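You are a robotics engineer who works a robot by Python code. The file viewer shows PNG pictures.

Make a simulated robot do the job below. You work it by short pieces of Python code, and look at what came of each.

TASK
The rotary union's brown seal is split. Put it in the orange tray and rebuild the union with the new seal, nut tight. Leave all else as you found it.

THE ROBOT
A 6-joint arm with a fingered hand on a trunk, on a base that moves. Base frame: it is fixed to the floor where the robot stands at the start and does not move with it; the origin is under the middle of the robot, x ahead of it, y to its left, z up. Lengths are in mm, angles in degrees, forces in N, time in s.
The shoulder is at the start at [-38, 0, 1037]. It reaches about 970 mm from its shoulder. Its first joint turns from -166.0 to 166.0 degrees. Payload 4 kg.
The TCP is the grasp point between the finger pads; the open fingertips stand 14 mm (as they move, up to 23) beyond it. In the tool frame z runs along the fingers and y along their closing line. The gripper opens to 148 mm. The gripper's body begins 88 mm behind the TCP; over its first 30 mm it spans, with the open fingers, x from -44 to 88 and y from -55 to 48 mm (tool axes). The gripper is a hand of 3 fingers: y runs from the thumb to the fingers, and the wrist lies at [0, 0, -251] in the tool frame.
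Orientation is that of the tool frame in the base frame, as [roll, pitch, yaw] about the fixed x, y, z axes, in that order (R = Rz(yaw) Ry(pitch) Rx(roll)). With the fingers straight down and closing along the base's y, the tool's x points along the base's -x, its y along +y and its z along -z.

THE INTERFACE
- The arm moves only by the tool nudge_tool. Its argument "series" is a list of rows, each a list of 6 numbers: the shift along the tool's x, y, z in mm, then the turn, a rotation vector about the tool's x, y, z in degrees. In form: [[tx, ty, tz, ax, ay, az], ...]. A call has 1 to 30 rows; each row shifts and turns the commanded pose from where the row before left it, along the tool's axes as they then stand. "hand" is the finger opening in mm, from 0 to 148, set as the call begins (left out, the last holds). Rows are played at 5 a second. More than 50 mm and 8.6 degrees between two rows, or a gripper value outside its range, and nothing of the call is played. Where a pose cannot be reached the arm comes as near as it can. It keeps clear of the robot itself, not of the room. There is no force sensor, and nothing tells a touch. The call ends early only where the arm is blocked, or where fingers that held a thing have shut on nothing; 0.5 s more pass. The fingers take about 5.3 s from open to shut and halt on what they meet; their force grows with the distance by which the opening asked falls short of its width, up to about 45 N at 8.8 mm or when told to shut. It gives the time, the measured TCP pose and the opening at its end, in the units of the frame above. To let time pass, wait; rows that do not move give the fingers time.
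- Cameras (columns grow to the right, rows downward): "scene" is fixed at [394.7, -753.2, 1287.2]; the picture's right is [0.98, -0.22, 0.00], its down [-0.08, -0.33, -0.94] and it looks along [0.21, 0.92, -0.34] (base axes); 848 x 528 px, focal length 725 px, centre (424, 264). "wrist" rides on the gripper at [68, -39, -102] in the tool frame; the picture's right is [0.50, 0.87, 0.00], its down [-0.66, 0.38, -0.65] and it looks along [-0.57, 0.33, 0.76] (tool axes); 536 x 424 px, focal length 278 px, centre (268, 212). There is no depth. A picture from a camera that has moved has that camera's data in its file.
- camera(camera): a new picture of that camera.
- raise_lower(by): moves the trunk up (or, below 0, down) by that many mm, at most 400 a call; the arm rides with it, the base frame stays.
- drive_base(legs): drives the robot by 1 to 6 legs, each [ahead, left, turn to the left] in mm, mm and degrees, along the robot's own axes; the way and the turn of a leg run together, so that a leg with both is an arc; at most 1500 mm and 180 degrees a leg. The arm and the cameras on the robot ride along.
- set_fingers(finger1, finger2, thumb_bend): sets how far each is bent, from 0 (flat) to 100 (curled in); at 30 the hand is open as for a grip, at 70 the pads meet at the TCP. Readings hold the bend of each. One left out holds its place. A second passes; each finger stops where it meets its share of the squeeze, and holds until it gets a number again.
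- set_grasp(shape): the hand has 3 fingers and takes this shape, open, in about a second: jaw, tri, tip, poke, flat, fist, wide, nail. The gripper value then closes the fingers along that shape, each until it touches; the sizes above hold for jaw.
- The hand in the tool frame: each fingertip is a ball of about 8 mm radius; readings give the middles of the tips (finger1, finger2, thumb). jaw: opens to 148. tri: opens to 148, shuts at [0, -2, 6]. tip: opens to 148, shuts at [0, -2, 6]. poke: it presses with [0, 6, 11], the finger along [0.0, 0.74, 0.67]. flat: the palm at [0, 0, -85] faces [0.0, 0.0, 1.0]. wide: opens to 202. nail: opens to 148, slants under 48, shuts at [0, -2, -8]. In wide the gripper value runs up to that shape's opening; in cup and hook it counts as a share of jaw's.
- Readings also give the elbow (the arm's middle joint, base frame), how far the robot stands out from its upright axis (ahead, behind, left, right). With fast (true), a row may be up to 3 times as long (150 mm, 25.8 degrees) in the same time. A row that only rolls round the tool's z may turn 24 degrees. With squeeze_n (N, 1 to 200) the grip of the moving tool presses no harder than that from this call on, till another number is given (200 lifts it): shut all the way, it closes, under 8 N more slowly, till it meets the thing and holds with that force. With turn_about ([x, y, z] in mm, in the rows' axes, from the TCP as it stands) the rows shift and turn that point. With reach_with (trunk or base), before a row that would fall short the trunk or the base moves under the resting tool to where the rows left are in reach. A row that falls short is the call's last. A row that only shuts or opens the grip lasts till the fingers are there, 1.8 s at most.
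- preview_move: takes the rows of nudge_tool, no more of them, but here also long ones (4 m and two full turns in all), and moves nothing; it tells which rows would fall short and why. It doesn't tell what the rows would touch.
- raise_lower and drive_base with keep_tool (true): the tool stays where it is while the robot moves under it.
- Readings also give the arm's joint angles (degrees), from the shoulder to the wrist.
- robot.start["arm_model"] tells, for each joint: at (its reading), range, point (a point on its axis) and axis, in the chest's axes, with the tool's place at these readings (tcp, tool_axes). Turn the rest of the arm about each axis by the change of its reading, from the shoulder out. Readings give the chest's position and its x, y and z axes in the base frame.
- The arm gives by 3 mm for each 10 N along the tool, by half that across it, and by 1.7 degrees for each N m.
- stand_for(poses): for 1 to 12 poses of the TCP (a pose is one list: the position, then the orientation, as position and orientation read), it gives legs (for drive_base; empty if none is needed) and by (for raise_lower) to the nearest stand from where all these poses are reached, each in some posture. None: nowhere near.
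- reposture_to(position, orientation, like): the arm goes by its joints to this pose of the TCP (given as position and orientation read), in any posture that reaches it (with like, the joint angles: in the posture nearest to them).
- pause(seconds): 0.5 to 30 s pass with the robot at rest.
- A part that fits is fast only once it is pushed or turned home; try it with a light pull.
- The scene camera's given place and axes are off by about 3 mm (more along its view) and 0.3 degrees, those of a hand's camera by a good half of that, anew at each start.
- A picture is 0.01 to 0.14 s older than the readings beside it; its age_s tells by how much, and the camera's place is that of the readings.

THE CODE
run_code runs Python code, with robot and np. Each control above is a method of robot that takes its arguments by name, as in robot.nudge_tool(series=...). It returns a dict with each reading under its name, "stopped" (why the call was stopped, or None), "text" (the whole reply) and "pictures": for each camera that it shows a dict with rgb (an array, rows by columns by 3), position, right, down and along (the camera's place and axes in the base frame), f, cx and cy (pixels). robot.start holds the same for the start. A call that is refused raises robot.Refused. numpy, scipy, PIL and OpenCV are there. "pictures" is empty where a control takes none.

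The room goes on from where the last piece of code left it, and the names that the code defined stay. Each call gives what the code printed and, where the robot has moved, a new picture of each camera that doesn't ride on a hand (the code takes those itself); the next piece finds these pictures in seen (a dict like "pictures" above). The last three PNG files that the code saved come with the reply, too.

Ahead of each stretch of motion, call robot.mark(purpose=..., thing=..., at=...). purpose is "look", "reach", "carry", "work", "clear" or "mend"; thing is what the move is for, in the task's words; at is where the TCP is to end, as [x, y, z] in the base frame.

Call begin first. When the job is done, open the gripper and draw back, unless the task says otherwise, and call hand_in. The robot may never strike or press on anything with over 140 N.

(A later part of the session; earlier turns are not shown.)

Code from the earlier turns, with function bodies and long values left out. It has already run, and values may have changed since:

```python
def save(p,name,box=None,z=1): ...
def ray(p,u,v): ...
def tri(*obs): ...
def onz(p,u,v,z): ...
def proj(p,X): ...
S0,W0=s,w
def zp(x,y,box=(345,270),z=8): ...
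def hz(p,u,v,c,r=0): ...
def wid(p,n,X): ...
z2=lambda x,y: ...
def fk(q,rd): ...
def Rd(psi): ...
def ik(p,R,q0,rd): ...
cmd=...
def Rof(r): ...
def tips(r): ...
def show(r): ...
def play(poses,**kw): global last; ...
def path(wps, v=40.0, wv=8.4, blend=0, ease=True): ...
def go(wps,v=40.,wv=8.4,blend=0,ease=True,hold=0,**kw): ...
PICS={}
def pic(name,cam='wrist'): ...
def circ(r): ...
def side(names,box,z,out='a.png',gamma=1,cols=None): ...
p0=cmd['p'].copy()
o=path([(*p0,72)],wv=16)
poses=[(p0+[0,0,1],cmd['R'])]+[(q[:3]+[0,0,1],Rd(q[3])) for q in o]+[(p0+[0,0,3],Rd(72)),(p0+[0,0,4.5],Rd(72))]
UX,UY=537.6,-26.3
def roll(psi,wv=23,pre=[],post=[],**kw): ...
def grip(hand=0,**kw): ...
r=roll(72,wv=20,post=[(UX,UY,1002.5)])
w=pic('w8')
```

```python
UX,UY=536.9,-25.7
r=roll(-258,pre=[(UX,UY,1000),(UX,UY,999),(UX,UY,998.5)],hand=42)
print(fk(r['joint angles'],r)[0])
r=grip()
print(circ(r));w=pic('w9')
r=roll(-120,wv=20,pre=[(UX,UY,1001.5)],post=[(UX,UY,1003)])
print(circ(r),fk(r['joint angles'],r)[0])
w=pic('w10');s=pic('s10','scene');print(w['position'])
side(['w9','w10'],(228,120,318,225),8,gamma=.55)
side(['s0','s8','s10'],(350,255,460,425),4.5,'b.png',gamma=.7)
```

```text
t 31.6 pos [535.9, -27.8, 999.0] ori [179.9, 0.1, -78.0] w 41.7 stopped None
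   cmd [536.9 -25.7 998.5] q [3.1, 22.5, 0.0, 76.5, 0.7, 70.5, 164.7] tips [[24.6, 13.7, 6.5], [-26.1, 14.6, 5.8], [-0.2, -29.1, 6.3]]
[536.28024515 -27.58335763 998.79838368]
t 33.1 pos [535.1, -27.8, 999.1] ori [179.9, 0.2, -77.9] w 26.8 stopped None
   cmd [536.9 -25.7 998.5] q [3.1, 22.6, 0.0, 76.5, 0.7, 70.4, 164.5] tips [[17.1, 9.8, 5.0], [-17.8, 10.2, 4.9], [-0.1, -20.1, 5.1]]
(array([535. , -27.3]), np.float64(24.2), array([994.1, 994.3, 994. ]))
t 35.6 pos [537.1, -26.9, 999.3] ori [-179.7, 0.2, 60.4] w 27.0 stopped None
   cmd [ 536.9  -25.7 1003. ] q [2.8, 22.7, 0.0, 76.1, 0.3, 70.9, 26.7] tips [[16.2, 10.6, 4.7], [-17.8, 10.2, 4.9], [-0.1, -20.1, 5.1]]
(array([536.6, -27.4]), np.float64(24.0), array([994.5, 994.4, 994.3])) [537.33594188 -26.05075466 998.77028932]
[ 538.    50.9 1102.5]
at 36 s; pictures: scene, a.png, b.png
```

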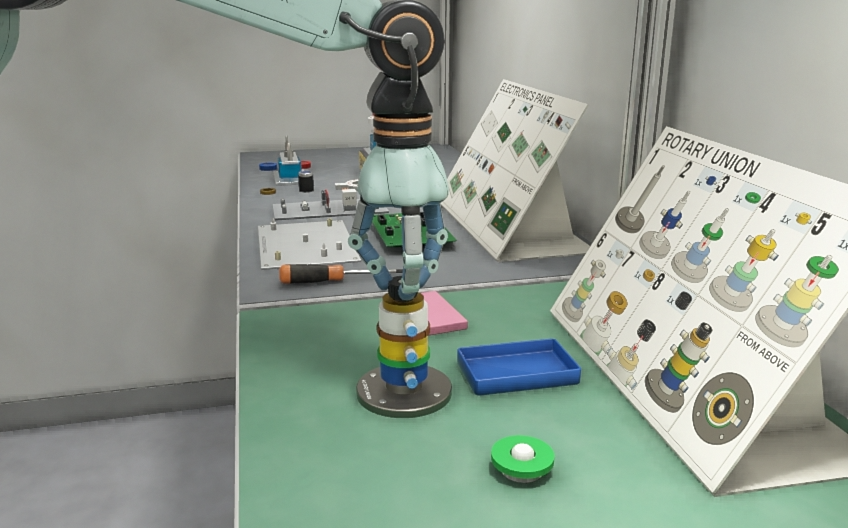

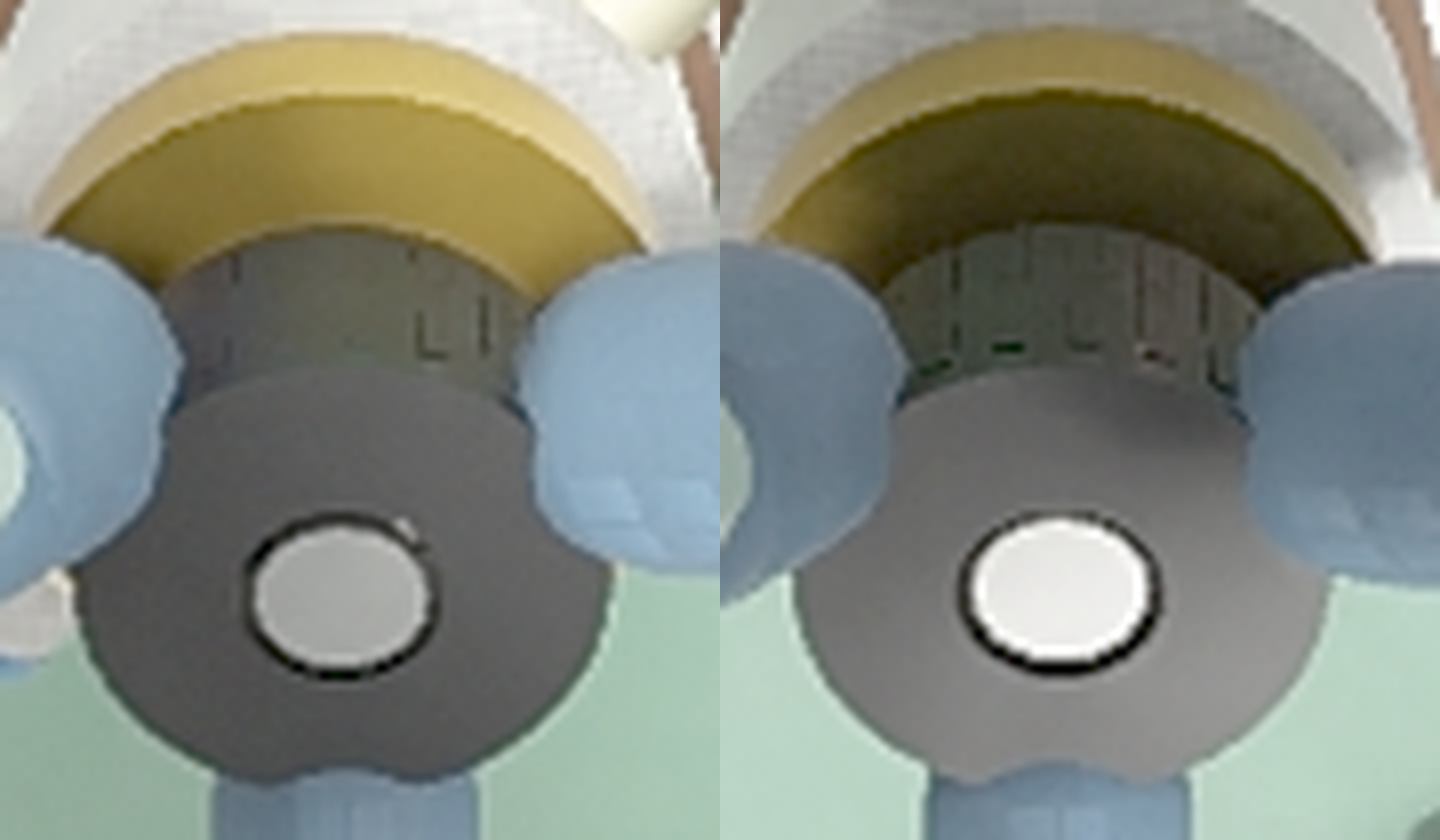

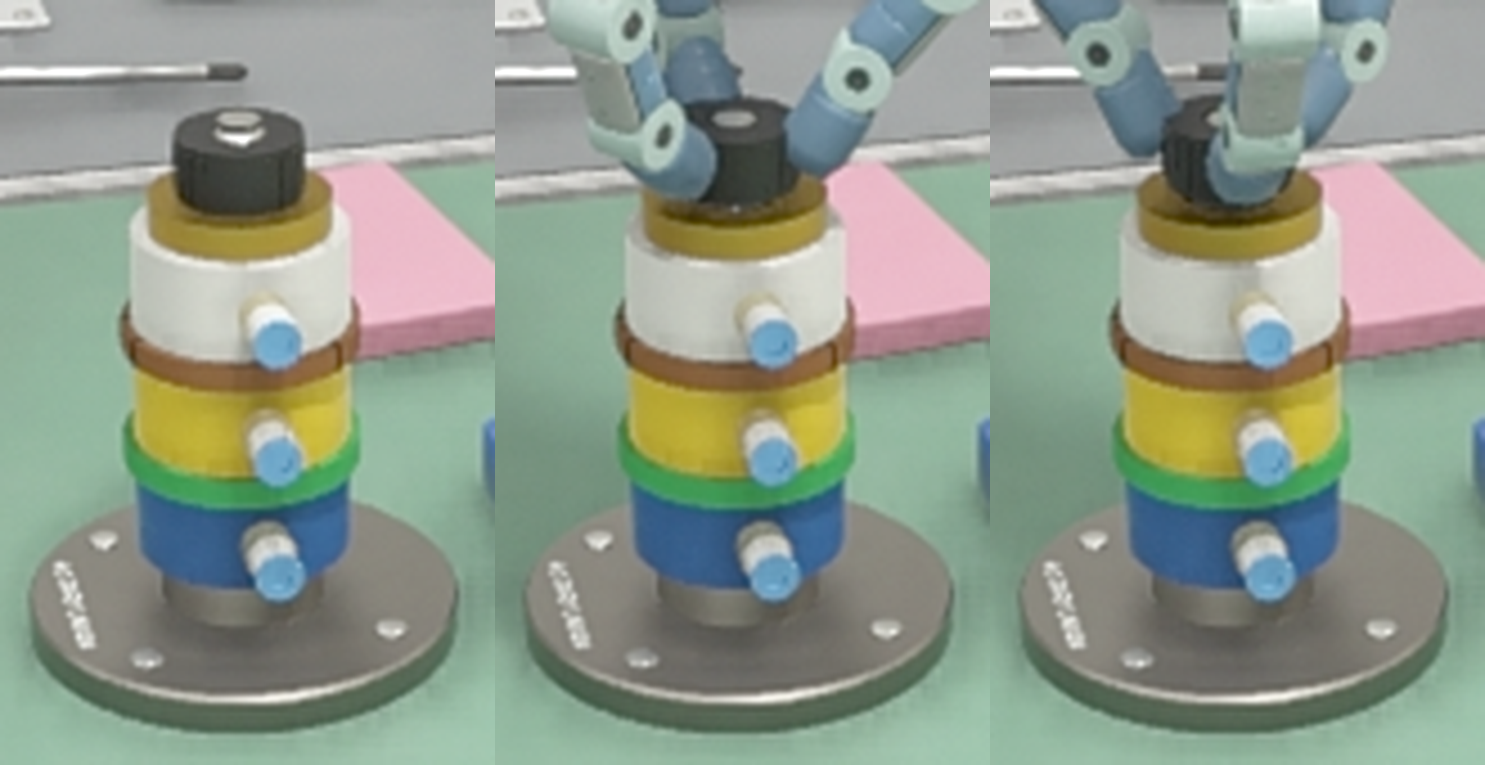

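```python
r=roll(72,wv=20,post=[(UX,UY,1004)])
print(circ(r),fk(r['joint angles'],r)[0])
w=pic('w11');s=pic('s11','scene');print(w['position'])
side(['w10','w11'],(228,120,318,225),8,gamma=.55)
side(['s0','s8','s11'],(350,255,460,425),4.5,'b.png',gamma=.7)
```

```text
t 38.4 pos [536.3, -26.9, 1000.9] ori [179.8, 0.0, -107.6] w 26.6 stopped None
   cmd [ 536.9  -25.7 1004. ] q [3.1, 22.6, 0.0, 76.1, 0.7, 70.9, -165.5] tips [[16.4, 10.3, 4.2], [-17.5, 9.6, 5.3], [-0.8, -19.0, 4.8]]
(array([536. , -26.4]), np.float64(22.9), array([996.7, 995.6, 996. ])) [536.93334774 -27.31483891 999.97790442]
[ 554.  -103.6 1103.1]
at 38 s; pictures: scene, a.png, b.png
```

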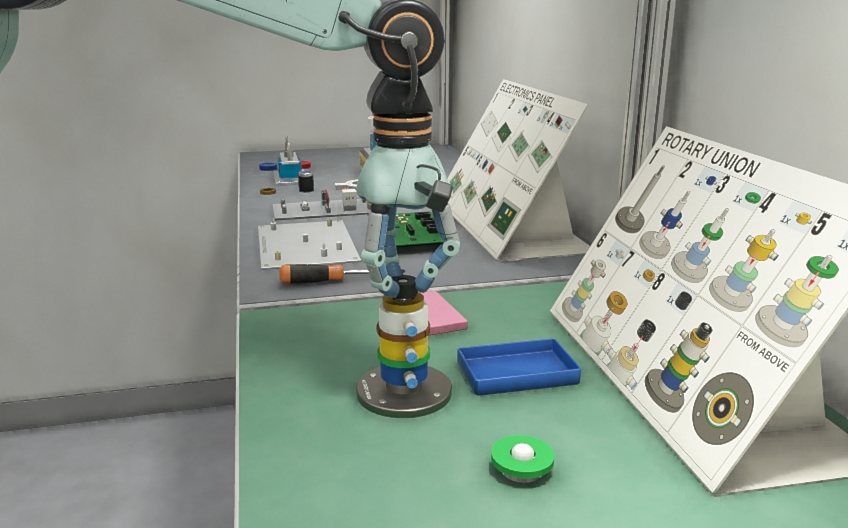

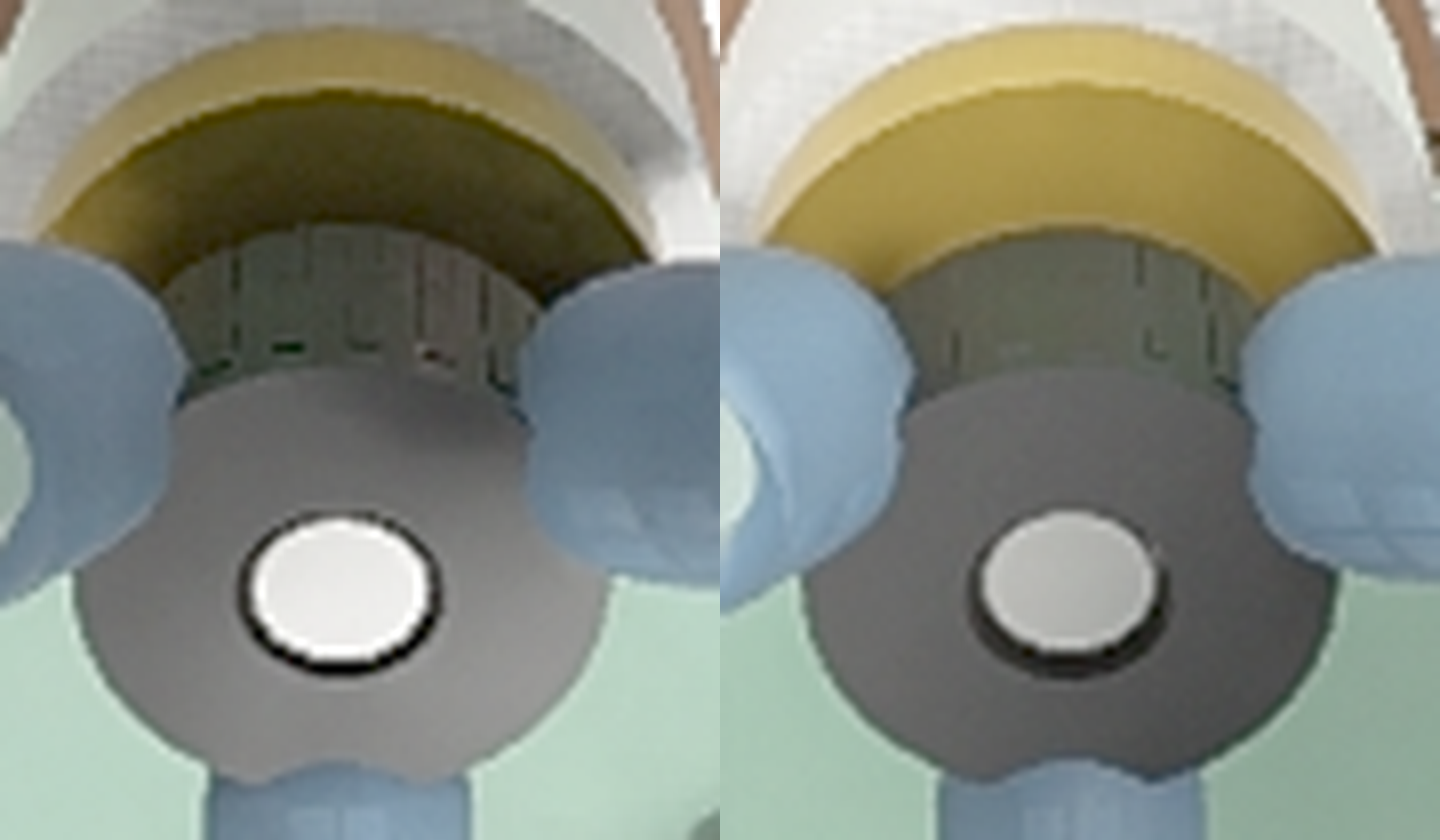

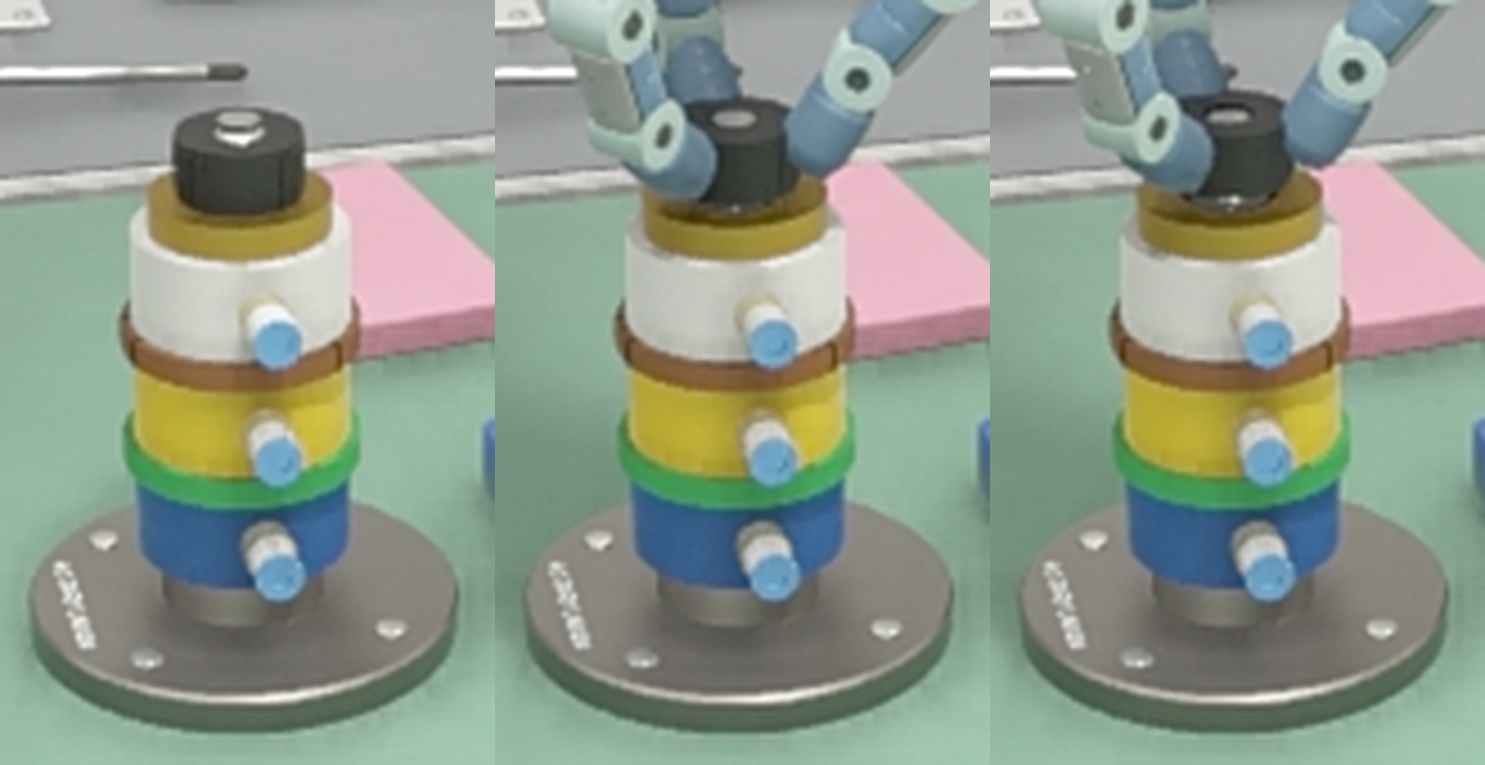

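```python
UX,UY=537.0,-25.7
r=roll(-258,pre=[(UX,UY,1001.5),(UX,UY,1000.5),(UX,UY,999.5)],hand=42)
print(fk(r['joint angles'],r)[0])
r=grip()
print(circ(r));w=pic('w12')
r=roll(-90,wv=20,pre=[(UX,UY,1002.5)],post=[(UX,UY,1004)])
print(circ(r),fk(r['joint angles'],r)[0])
w=pic('w13');s=pic('s13','scene');print(w['position'])
side(['w12','w13'],(228,120,318,225),8,gamma=.55)
side(['s0','s11','s13'],(350,255,460,425),4.5,'b.png',gamma=.7)
```

```text
t 42.9 pos [536.6, -26.9, 1000.5] ori [179.7, -0.3, -77.9] w 43.7 stopped None
   cmd [537.  -25.7 999.5] q [2.8, 22.7, 0.0, 76.1, 0.2, 70.8, 165.0] tips [[24.7, 14.6, 5.4], [-25.1, 15.0, 6.0], [0.2, -28.8, 6.1]]
[537.87254425 -27.2910229  999.93307723]
t 45.1 pos [537.3, -27.3, 998.9] ori [179.7, -0.2, -77.9] w 28.2 stopped None
   cmd [537.  -25.7 999.5] q [2.9, 22.7, 0.0, 76.4, 0.3, 70.5, 164.9] tips [[17.3, 10.0, 4.5], [-18.1, 10.0, 5.0], [-0.1, -19.1, 5.4]]
(array([536.4, -27.1]), np.float64(23.9), array([994.5, 993.9, 993.4]))
t 47.8 pos [535.4, -26.6, 1000.1] ori [-179.7, 0.2, 90.3] w 28.6 stopped None
   cmd [ 537.   -25.7 1004. ] q [2.8, 22.6, 0.0, 76.3, 0.3, 70.9, -3.1] tips [[17.3, 10.0, 4.5], [-18.2, 10.5, 5.4], [-0.1, -18.7, 4.5]]
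(array([536.6, -27.2]), np.float64(23.8), array([995.5, 994.7, 995.7])) [536.35078106 -27.1677292  998.89275744]
[ 496.    41.3 1101.9]
at 48 s; pictures: scene, a.png, b.png
```

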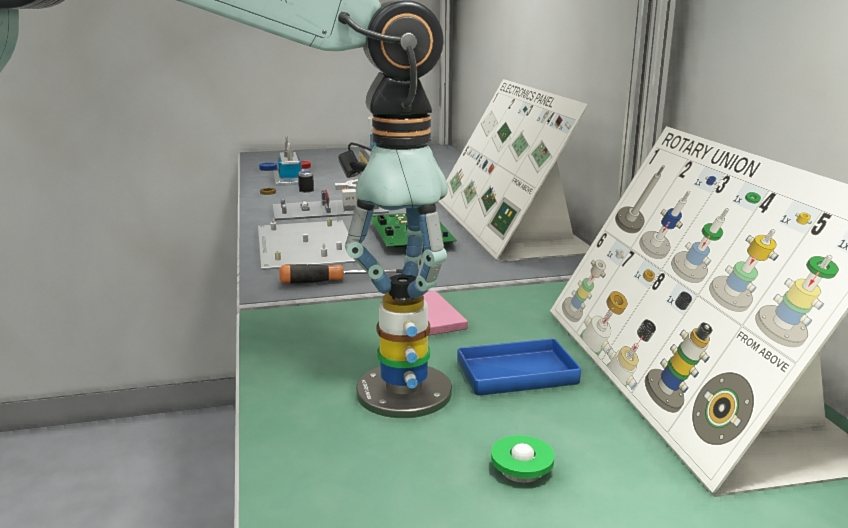

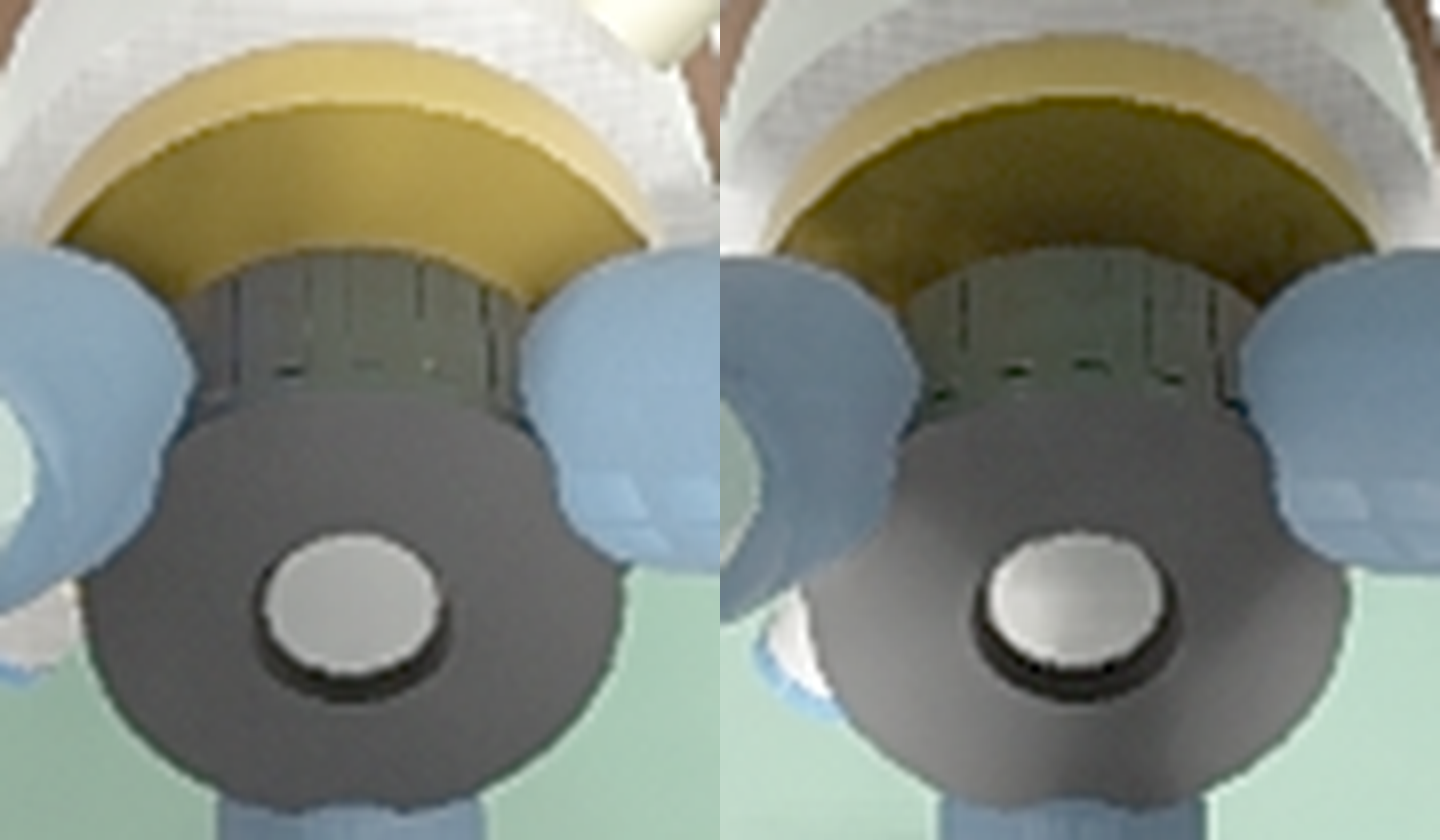

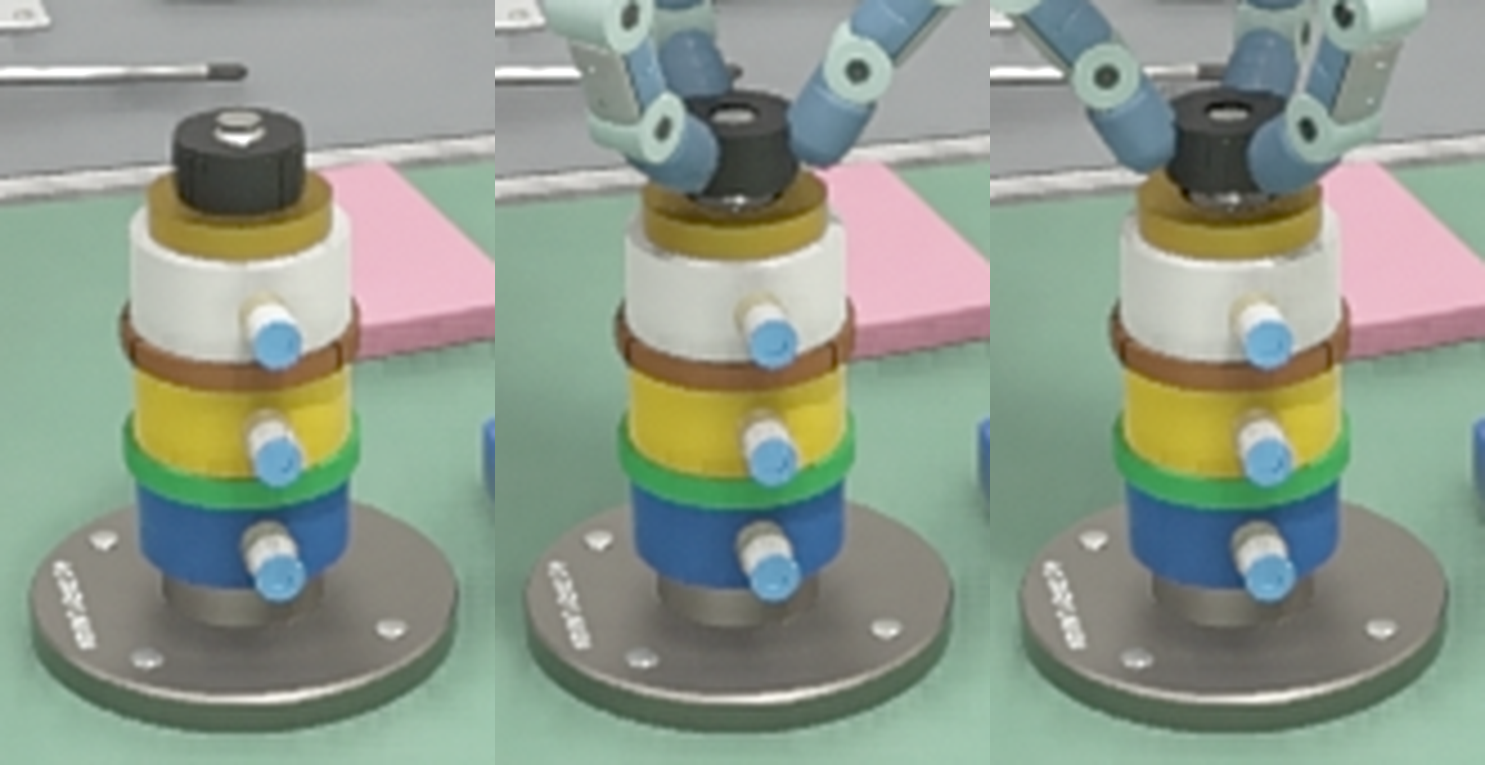

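```python
r=roll(72,wv=20)
print(circ(r),fk(r['joint angles'],r)[0])
w=pic('w14');s=pic('s14','scene');print(w['position'])
side(['w13','w14'],(228,120,318,225),8,gamma=.55)
side(['s0','s11','s14'],(350,255,460,425),4.5,'b.png',gamma=.7)
```

```text
t 50.2 pos [538.0, -28.0, 1000.4] ori [179.7, -0.4, -107.9] w 28.4 stopped None
   cmd [ 537.   -25.7 1004. ] q [2.9, 22.8, 0.0, 75.9, 0.4, 71.1, -165.0] tips [[17.3, 10.0, 4.5], [-18.4, 10.0, 5.2], [-0.1, -18.7, 4.5]]
(array([537. , -27.1]), np.float64(23.8), array([996.1, 995.1, 995.8])) [537.52318826 -27.84731142 999.25123117]
[ 553.6 -104.5 1103.3]
at 50 s; pictures: scene, a.png, b.png
```

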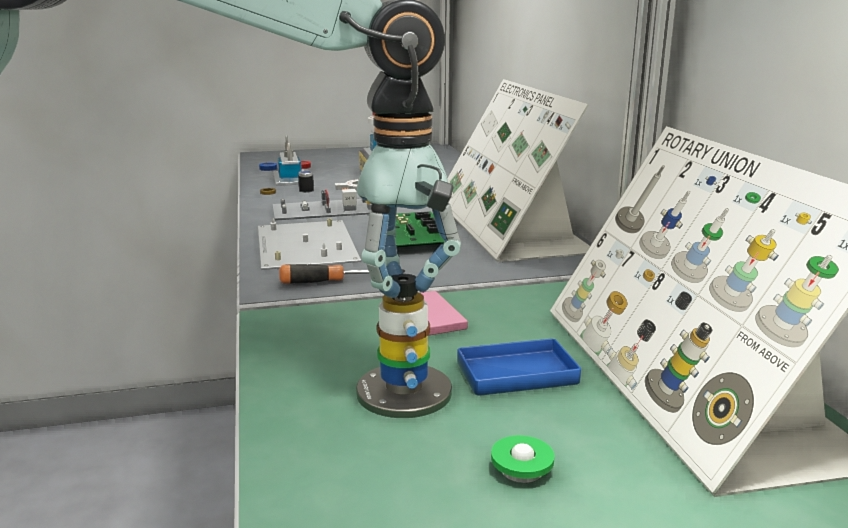

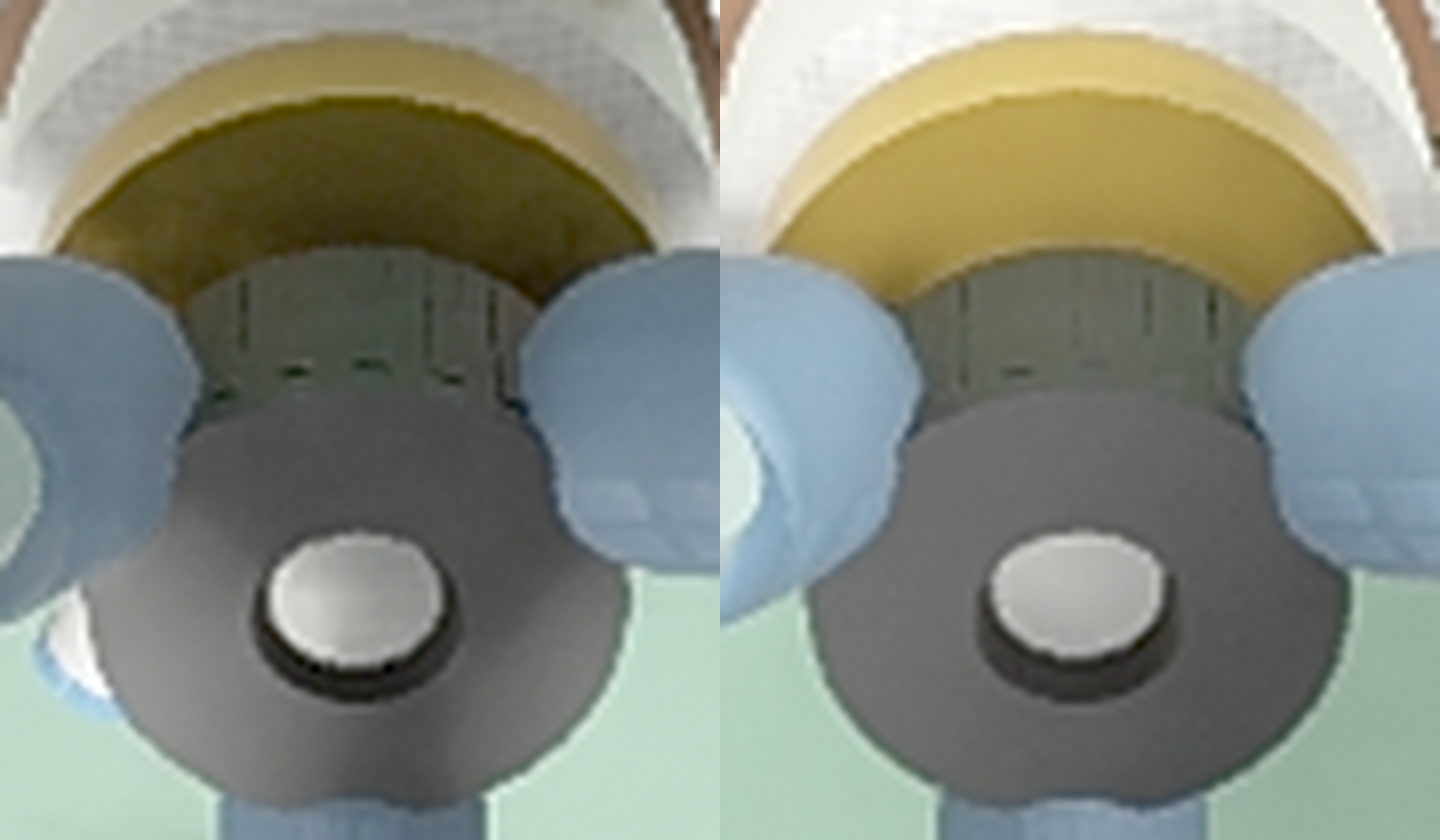

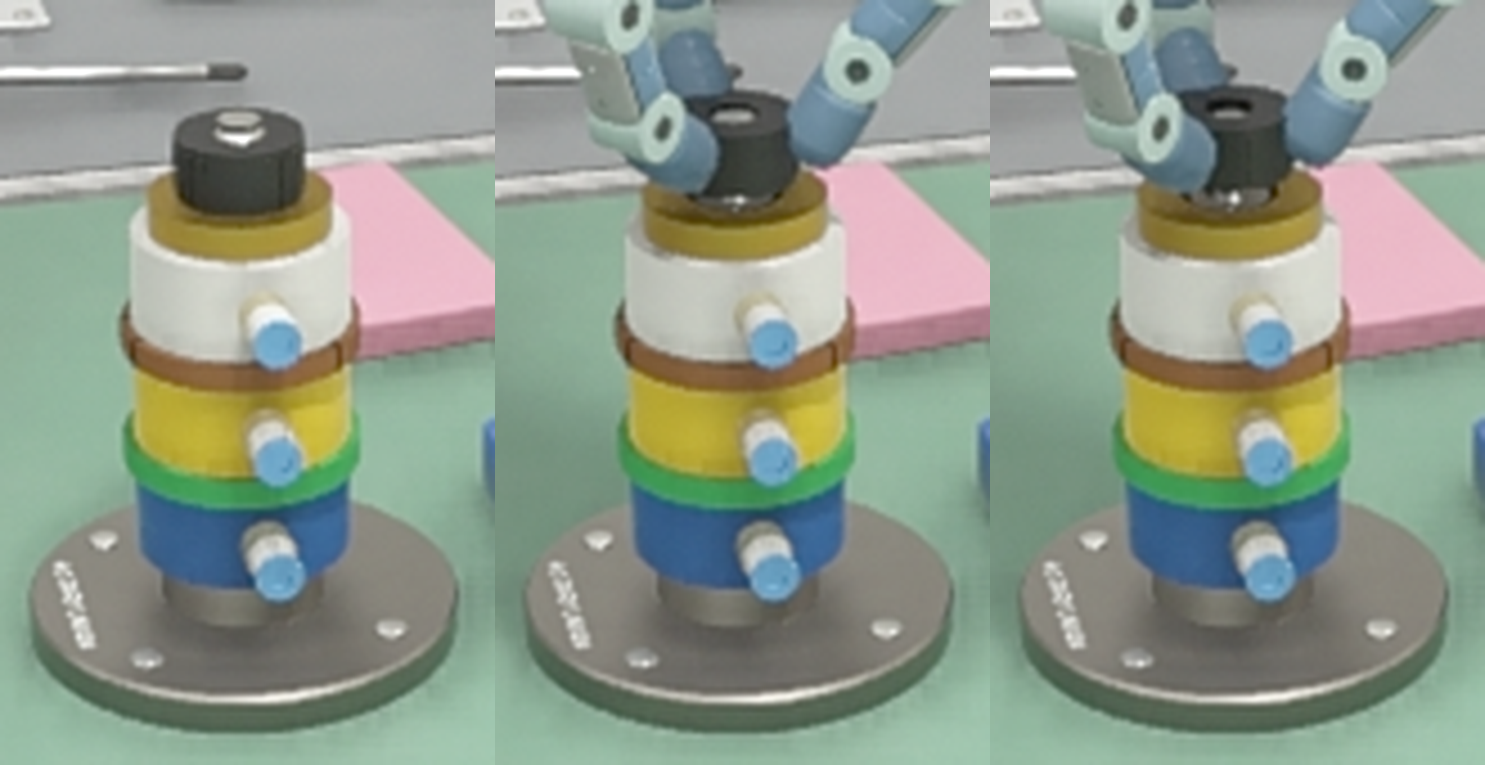

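```python
def unscrew(z,tag,end=72):
    r=roll(-258,pre=[(UX,UY,z+1),(UX,UY,z+.5),(UX,UY,z)],hand=42)
    r=grip()
    print(circ(r));a=pic('wa'+tag)
    r=roll(end,wv=22,pre=[(UX,UY,z+2.5)],post=[(UX,UY,z+4.5)])
    print(circ(r),fk(r['joint angles'],r)[0])
    w=pic('wb'+tag);s=pic('sb'+tag,'scene');print('rise',w['position'][2]-a['position'][2])
    side(['wa'+tag,'wb'+tag],(228,120,318,225),8,gamma=.55)
    side(['s0','s14','sb'+tag],(350,255,460,425),4.5,'b.png',gamma=.7)
unscrew(1001,'5',end=-30)
```

```text
t 54.7 pos [536.2, -26.4, 1001.4] ori [179.8, 0.0, -77.8] w 42.0 stopped None
   cmd [ 537.   -25.7 1001. ] q [2.9, 22.7, 0.0, 75.8, 0.3, 71.2, 164.8] tips [[25.1, 14.9, 5.4], [-25.0, 15.7, 6.8], [0.4, -29.8, 6.4]]
t 56.1 pos [537.4, -28.1, 1000.2] ori [179.8, 0.0, -77.8] w 27.4 stopped None
   cmd [ 537.   -25.7 1001. ] q [2.9, 22.9, 0.0, 75.8, 0.4, 71.1, 164.8] tips [[17.1, 10.2, 4.6], [-18.1, 11.8, 5.2], [0.0, -18.5, 5.2]]
(array([535.7, -27.5]), np.float64(24.0), array([995.6, 995. , 994.9]))
t 59.4 pos [537.5, -28.5, 1005.4] ori [-179.9, 0.0, 150.2] w 27.0 stopped None
   cmd [ 537.   -25.7 1005.5] q [2.8, 22.5, 0.0, 75.6, 0.3, 71.4, -63.0] tips [[18.2, 8.5, 5.6], [-16.4, 11.1, 3.8], [0.0, -18.5, 5.2]]
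(array([537.8, -27.5]), np.float64(23.0), array([ 999.8, 1001.6, 1000.2])) [ 537.54304405  -27.06754996 1004.85408301]
rise 6.800000000000182
at 59 s; pictures: scene, a.png, b.png
```

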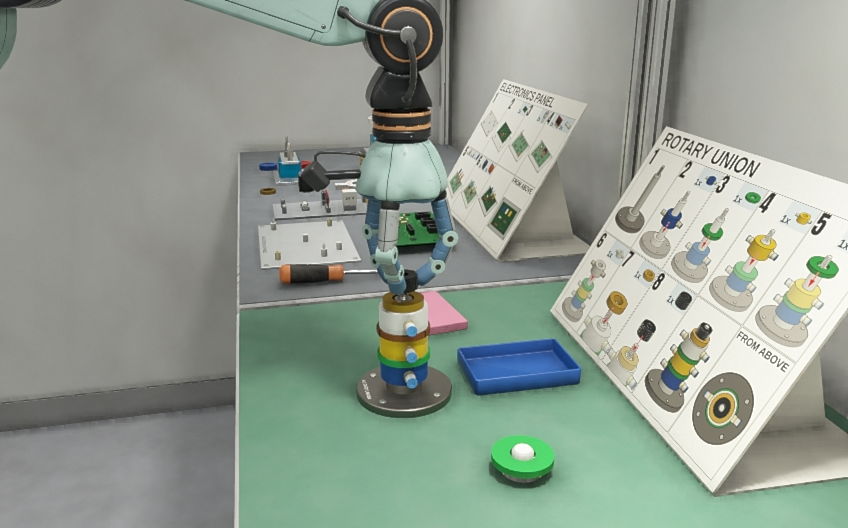

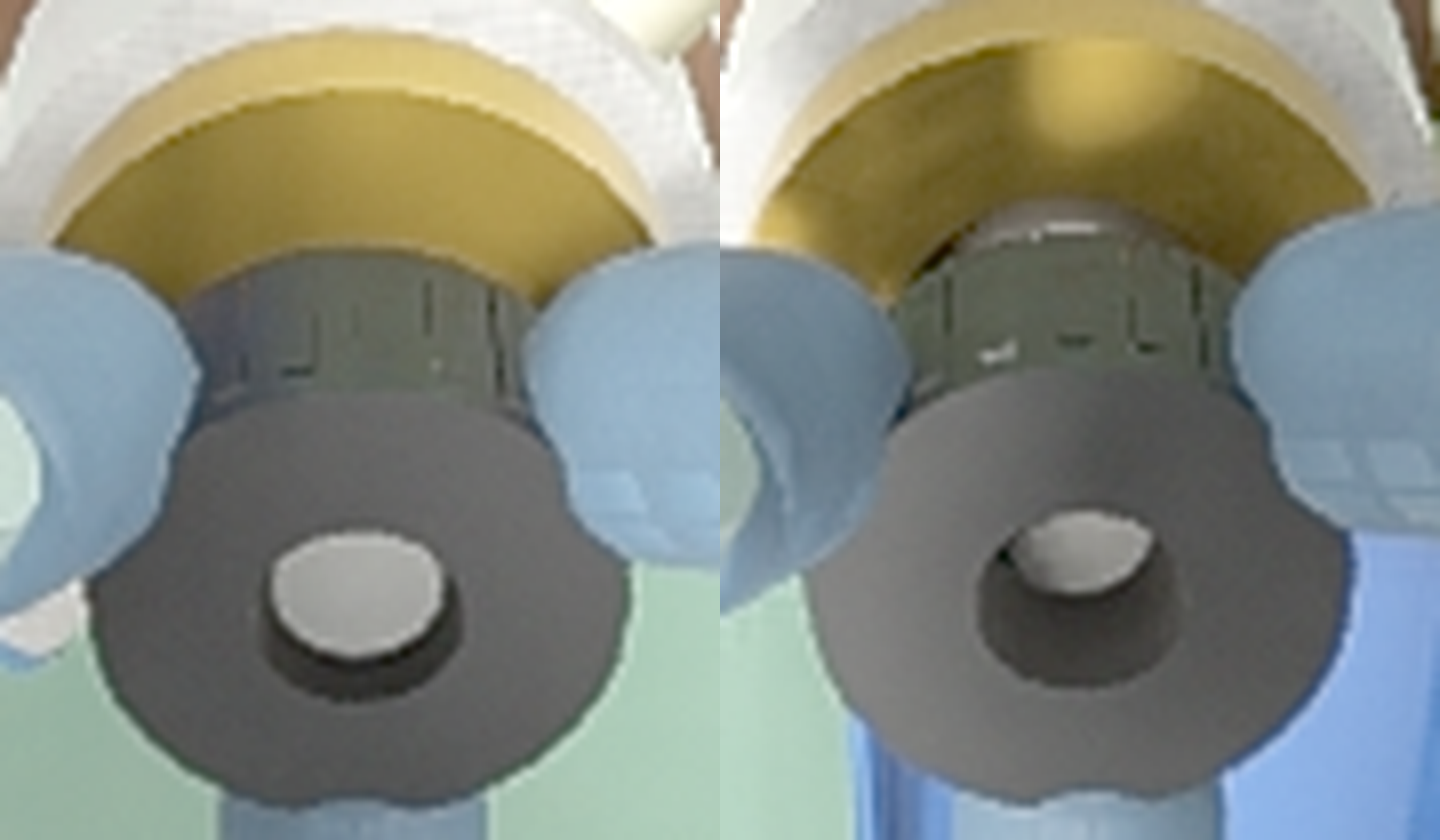

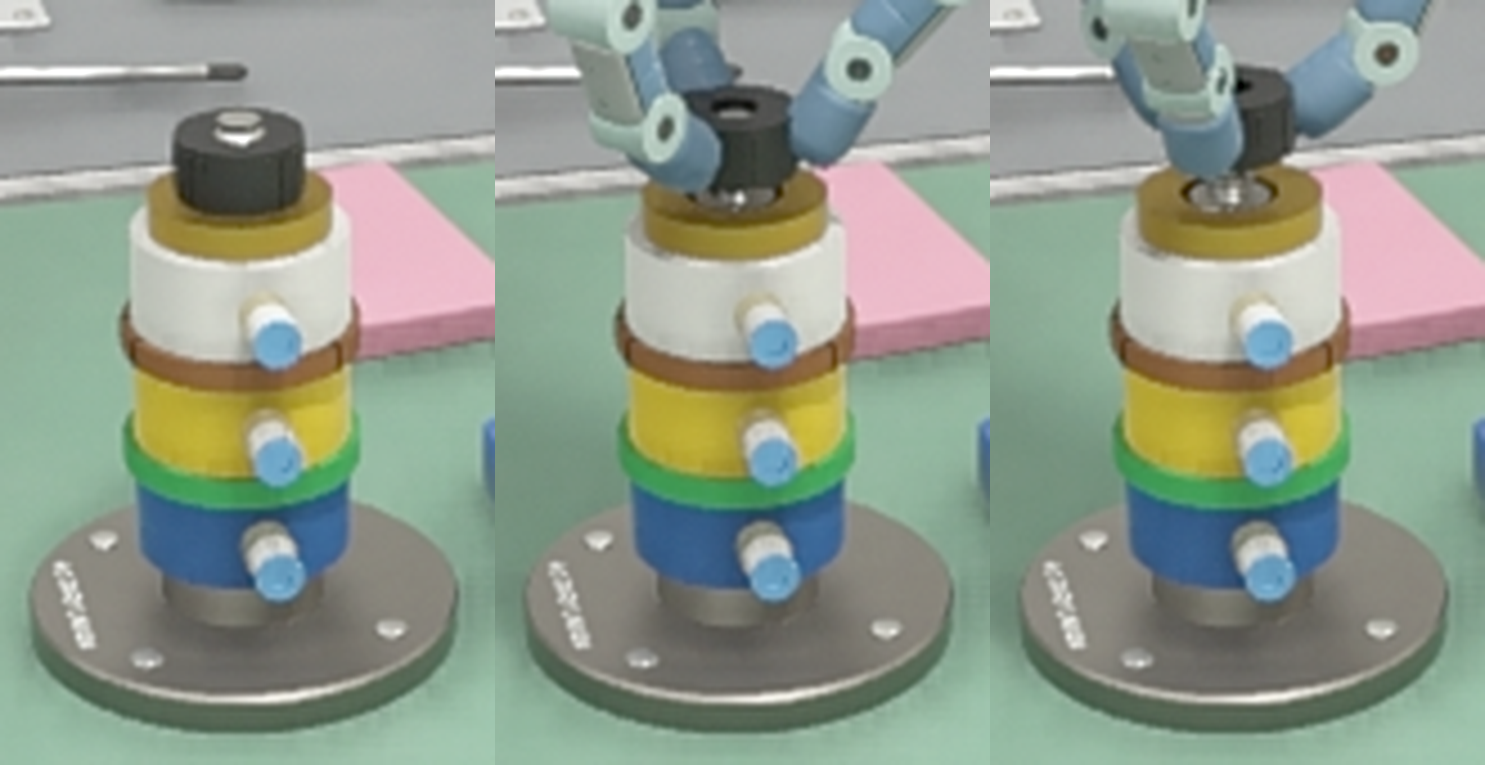

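```python
C=np.array([536.3,-27.3,0])
print('base bottom',hz(S0,*zp(477,1181),C,55),'top',hz(S0,*zp(477,1125),C,55))
for name,l,r_,yc,tops in [('stud',425,508,93,[108]),('nut',347,583,115,[160,262]),('washer',302,632,220,[283,342]),('white',271,665,290,[525]),('brown',252,683,450,[530,577]),('yellow',278,665,600,[730]),('green',257,683,660,[740,786]),('blue',287,662,820,[926]),('neck',325,617,920,[992])]:
    X=hz(S0,*zp((l+r_)/2,yc),C);d=wid(S0,(r_-l)/8,X)
    print(name,X,round(d,1),[float(hz(S0,*zp((l+r_)/2,t),C,d/2)[2]) for t in tops])
print(robot.stand_for(poses=[[690,-405,880,180,0,150]])['text'])
print(robot.stand_for(poses=[[690,-405,880,180,0,150],[537,-27,1050,180,0,150],[425,-110,875,180,0,150],[440,80,880,180,0,150],[618,-194,880,180,0,150]])['text'])
print(play([([537,-26,1040],Rd(-30)),([690,-405,950],Rd(-30)),([690,-405,880],Rd(-30))],preview=True)['text'])
print(play([([537,-26,1040],Rd(-30)),([425,-110,1000],Rd(-30)),([425,-110,872],Rd(-30))],preview=True)['text'])
save(PICS['wb5'],'a.png',None,2);save(PICS['w13'],'b.png',None,2);save(PICS['w14'],'c.png',None,2)
```

```text
base bottom [525.8 -81.3 862.8] top [525.9 -81.3 871.6]
stud [536.4 -27.3 999.9] 11.3 [999.9]
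nut [536.2 -27.3 996.7] 32.3 [996.5, 981.7]
washer [536.3 -27.3 981.1] 45.5 [981.4, 972.8]
white [536.4 -27.3 970.7] 54.5 [947.8]
brown [536.1 -27.3 946.4] 60.2 [948.4, 941.4]
yellow [536.4 -27.3 923.1] 54.6 [916.8]
green [536.1 -27.3 913.7] 60.4 [916.8, 909.8]
blue [536.5 -27.3 888.2] 53.7 [886.2]
neck [535.9 -27.2 872.1] 42.1 [872.4]
legs: [[225.0, -150.0, 0.0]]
by: 0.0
legs: [[225.0, -225.0, 0.0]]
by: 0.0
would fall short: row 2, 3 (row 2: the arm is stretched; short by 199.0 mm and 0.0 degrees; no clear posture reaches the last pose from here; it does with the base 200.0 mm ahead and 0.0 to the left; with reach_with the robot looks for a place from which the rows are in reach)
fingertips at the last pose, as now bent (base frame): [[679.0, -390.0, 875.0], [709.0, -405.0, 877.0], [680.0, -423.0, 876.0]]
every row is in reach
fingertips at the last pose, as now bent (base frame): [[413.0, -95.0, 867.0], [444.0, -110.0, 869.0], [415.0, -128.0, 868.0]]
at 59 s; pictures: scene, a.png, b.png, c.png
```

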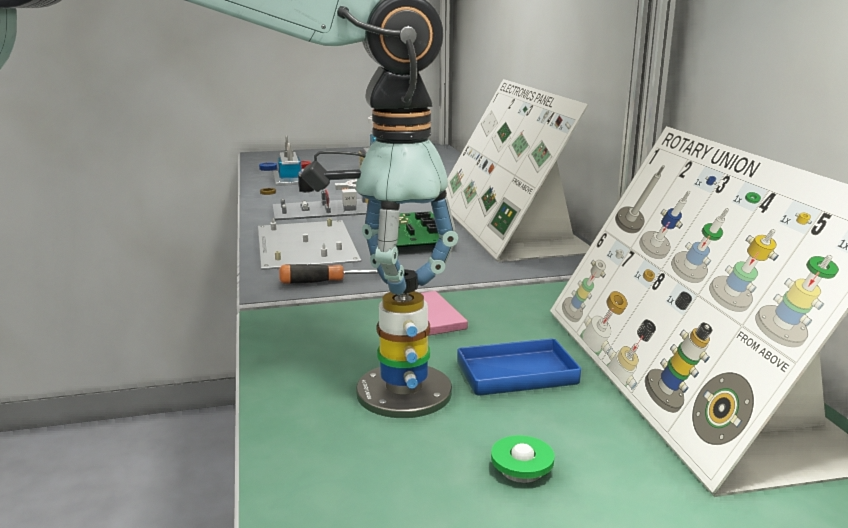

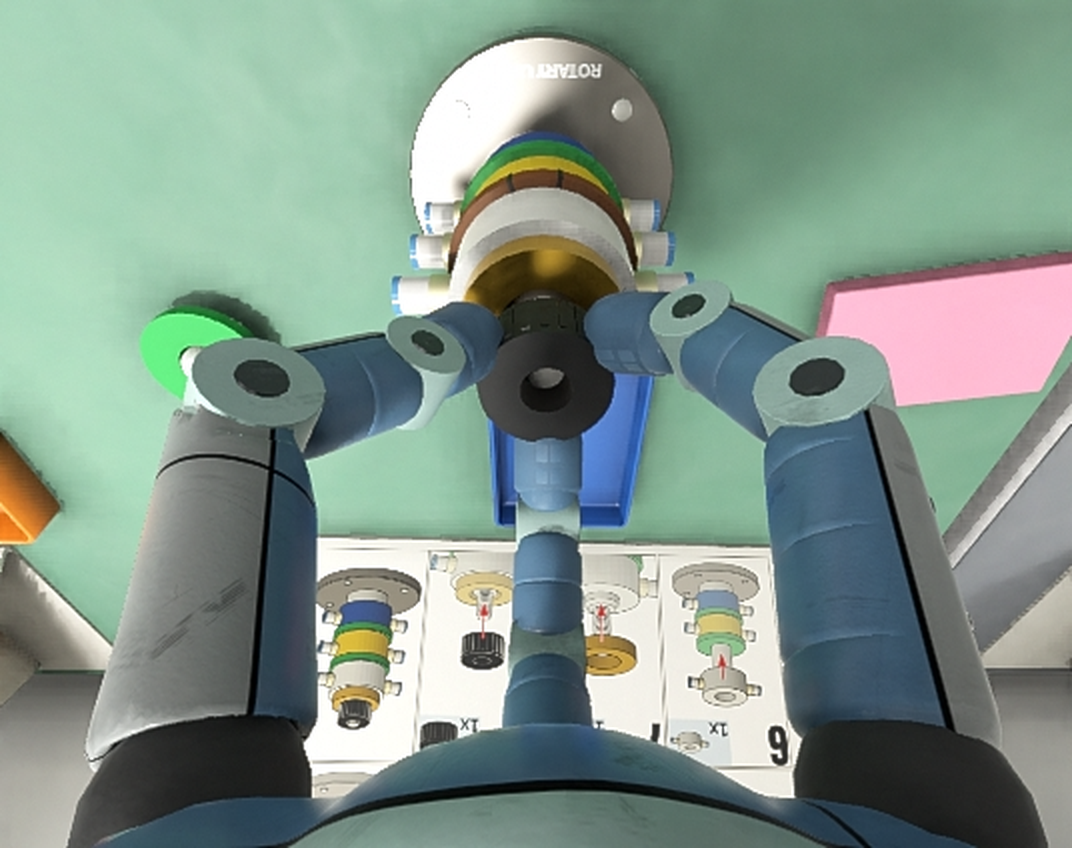

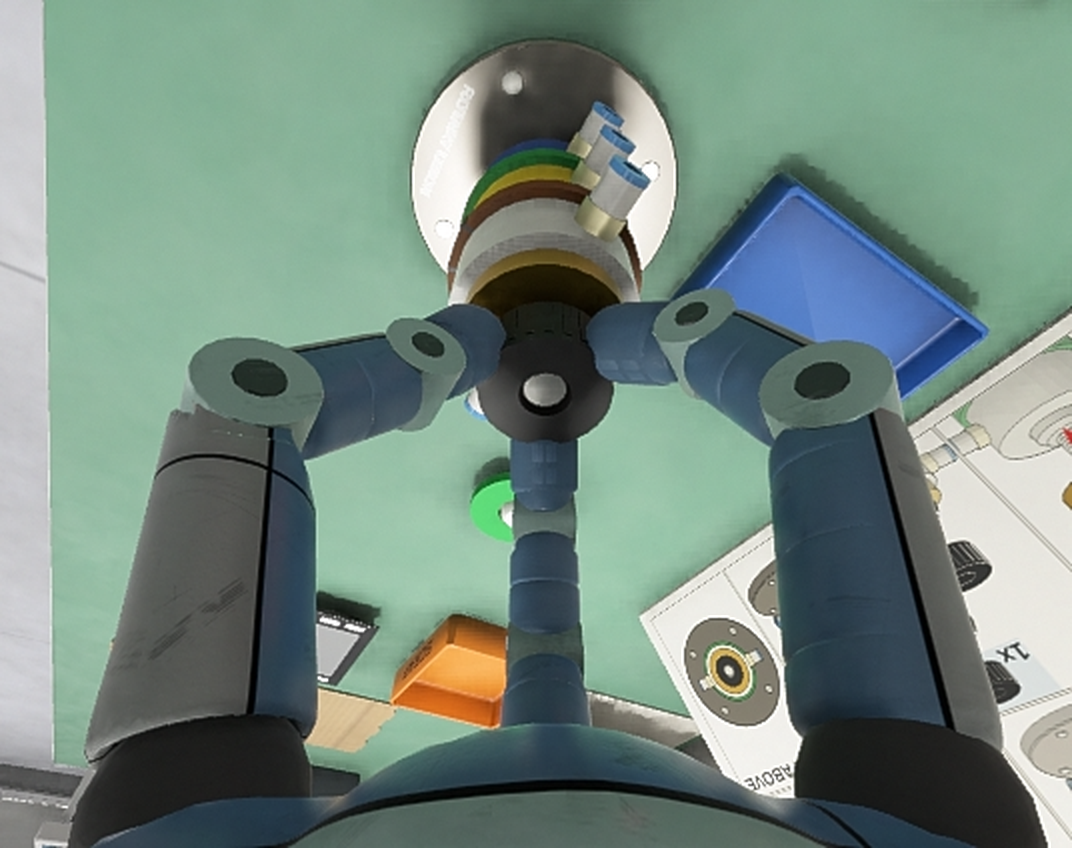

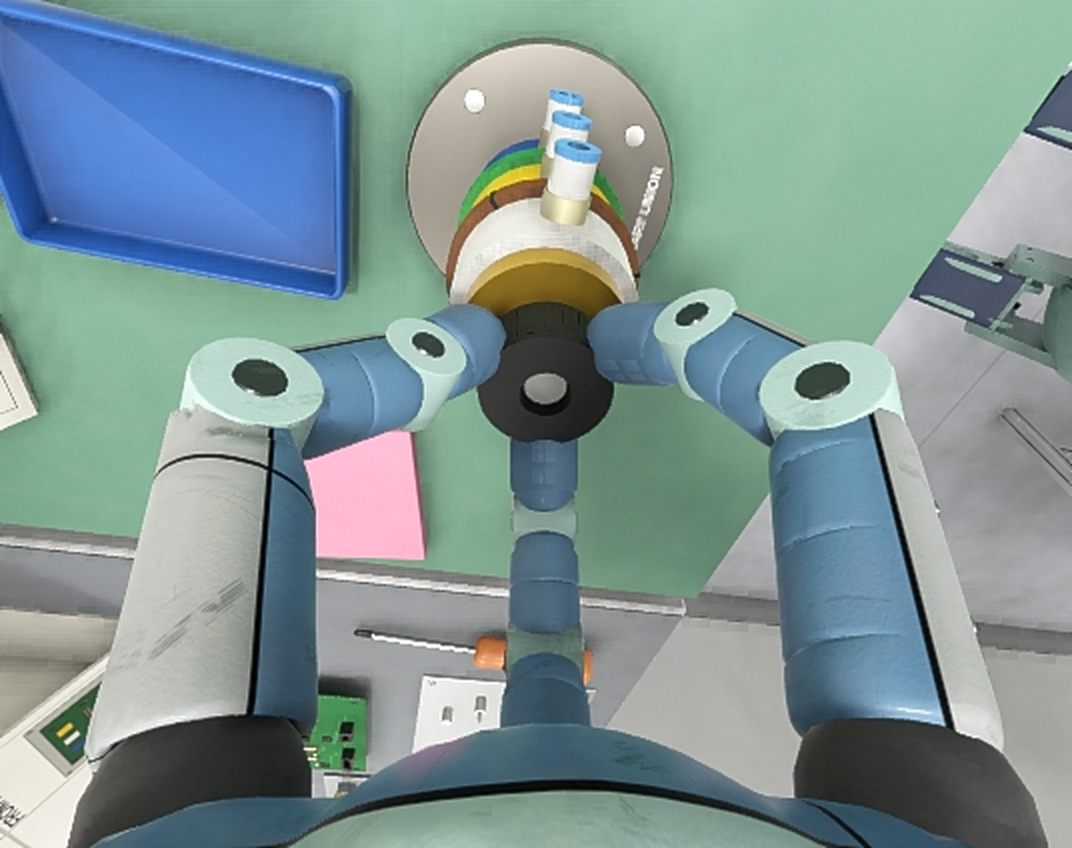

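```python
NUT=(430,-120)
robot.mark(purpose='carry',thing='nut of the rotary union',at=[430,-121,876])
r=go([(UX,UY,1030,-30,12),(UX-10,UY-8,1042,-30,25),(462,-92,1030,-30,40),(*NUT,975,-30,40),(*NUT,900,-30,35),(*NUT,882,-30,14)],blend=1.5)
w=pic('w15');s=pic('s15','scene');print(w['position'],fk(r['joint angles'],r)[0])
save(w,'a.png',None,2);save(s,'b.png',(270,380,400,510),7)
```

```text
t 62.3 pos [429.7, -122.2, 882.0] ori [-179.8, 0.0, 150.0] w 27.3 stopped None
   cmd [ 430. -120.  882.] q [15.4, 18.1, 0.0, 106.4, 3.7, 45.4, -77.8] tips [[18.2, 9.8, 4.5], [-17.2, 10.9, 4.1], [0.0, -18.5, 5.2]]
[ 351.8 -122.5  985.7] [ 430.28681259 -122.63430696  881.72443195]
at 62 s; pictures: scene, a.png, b.png
```

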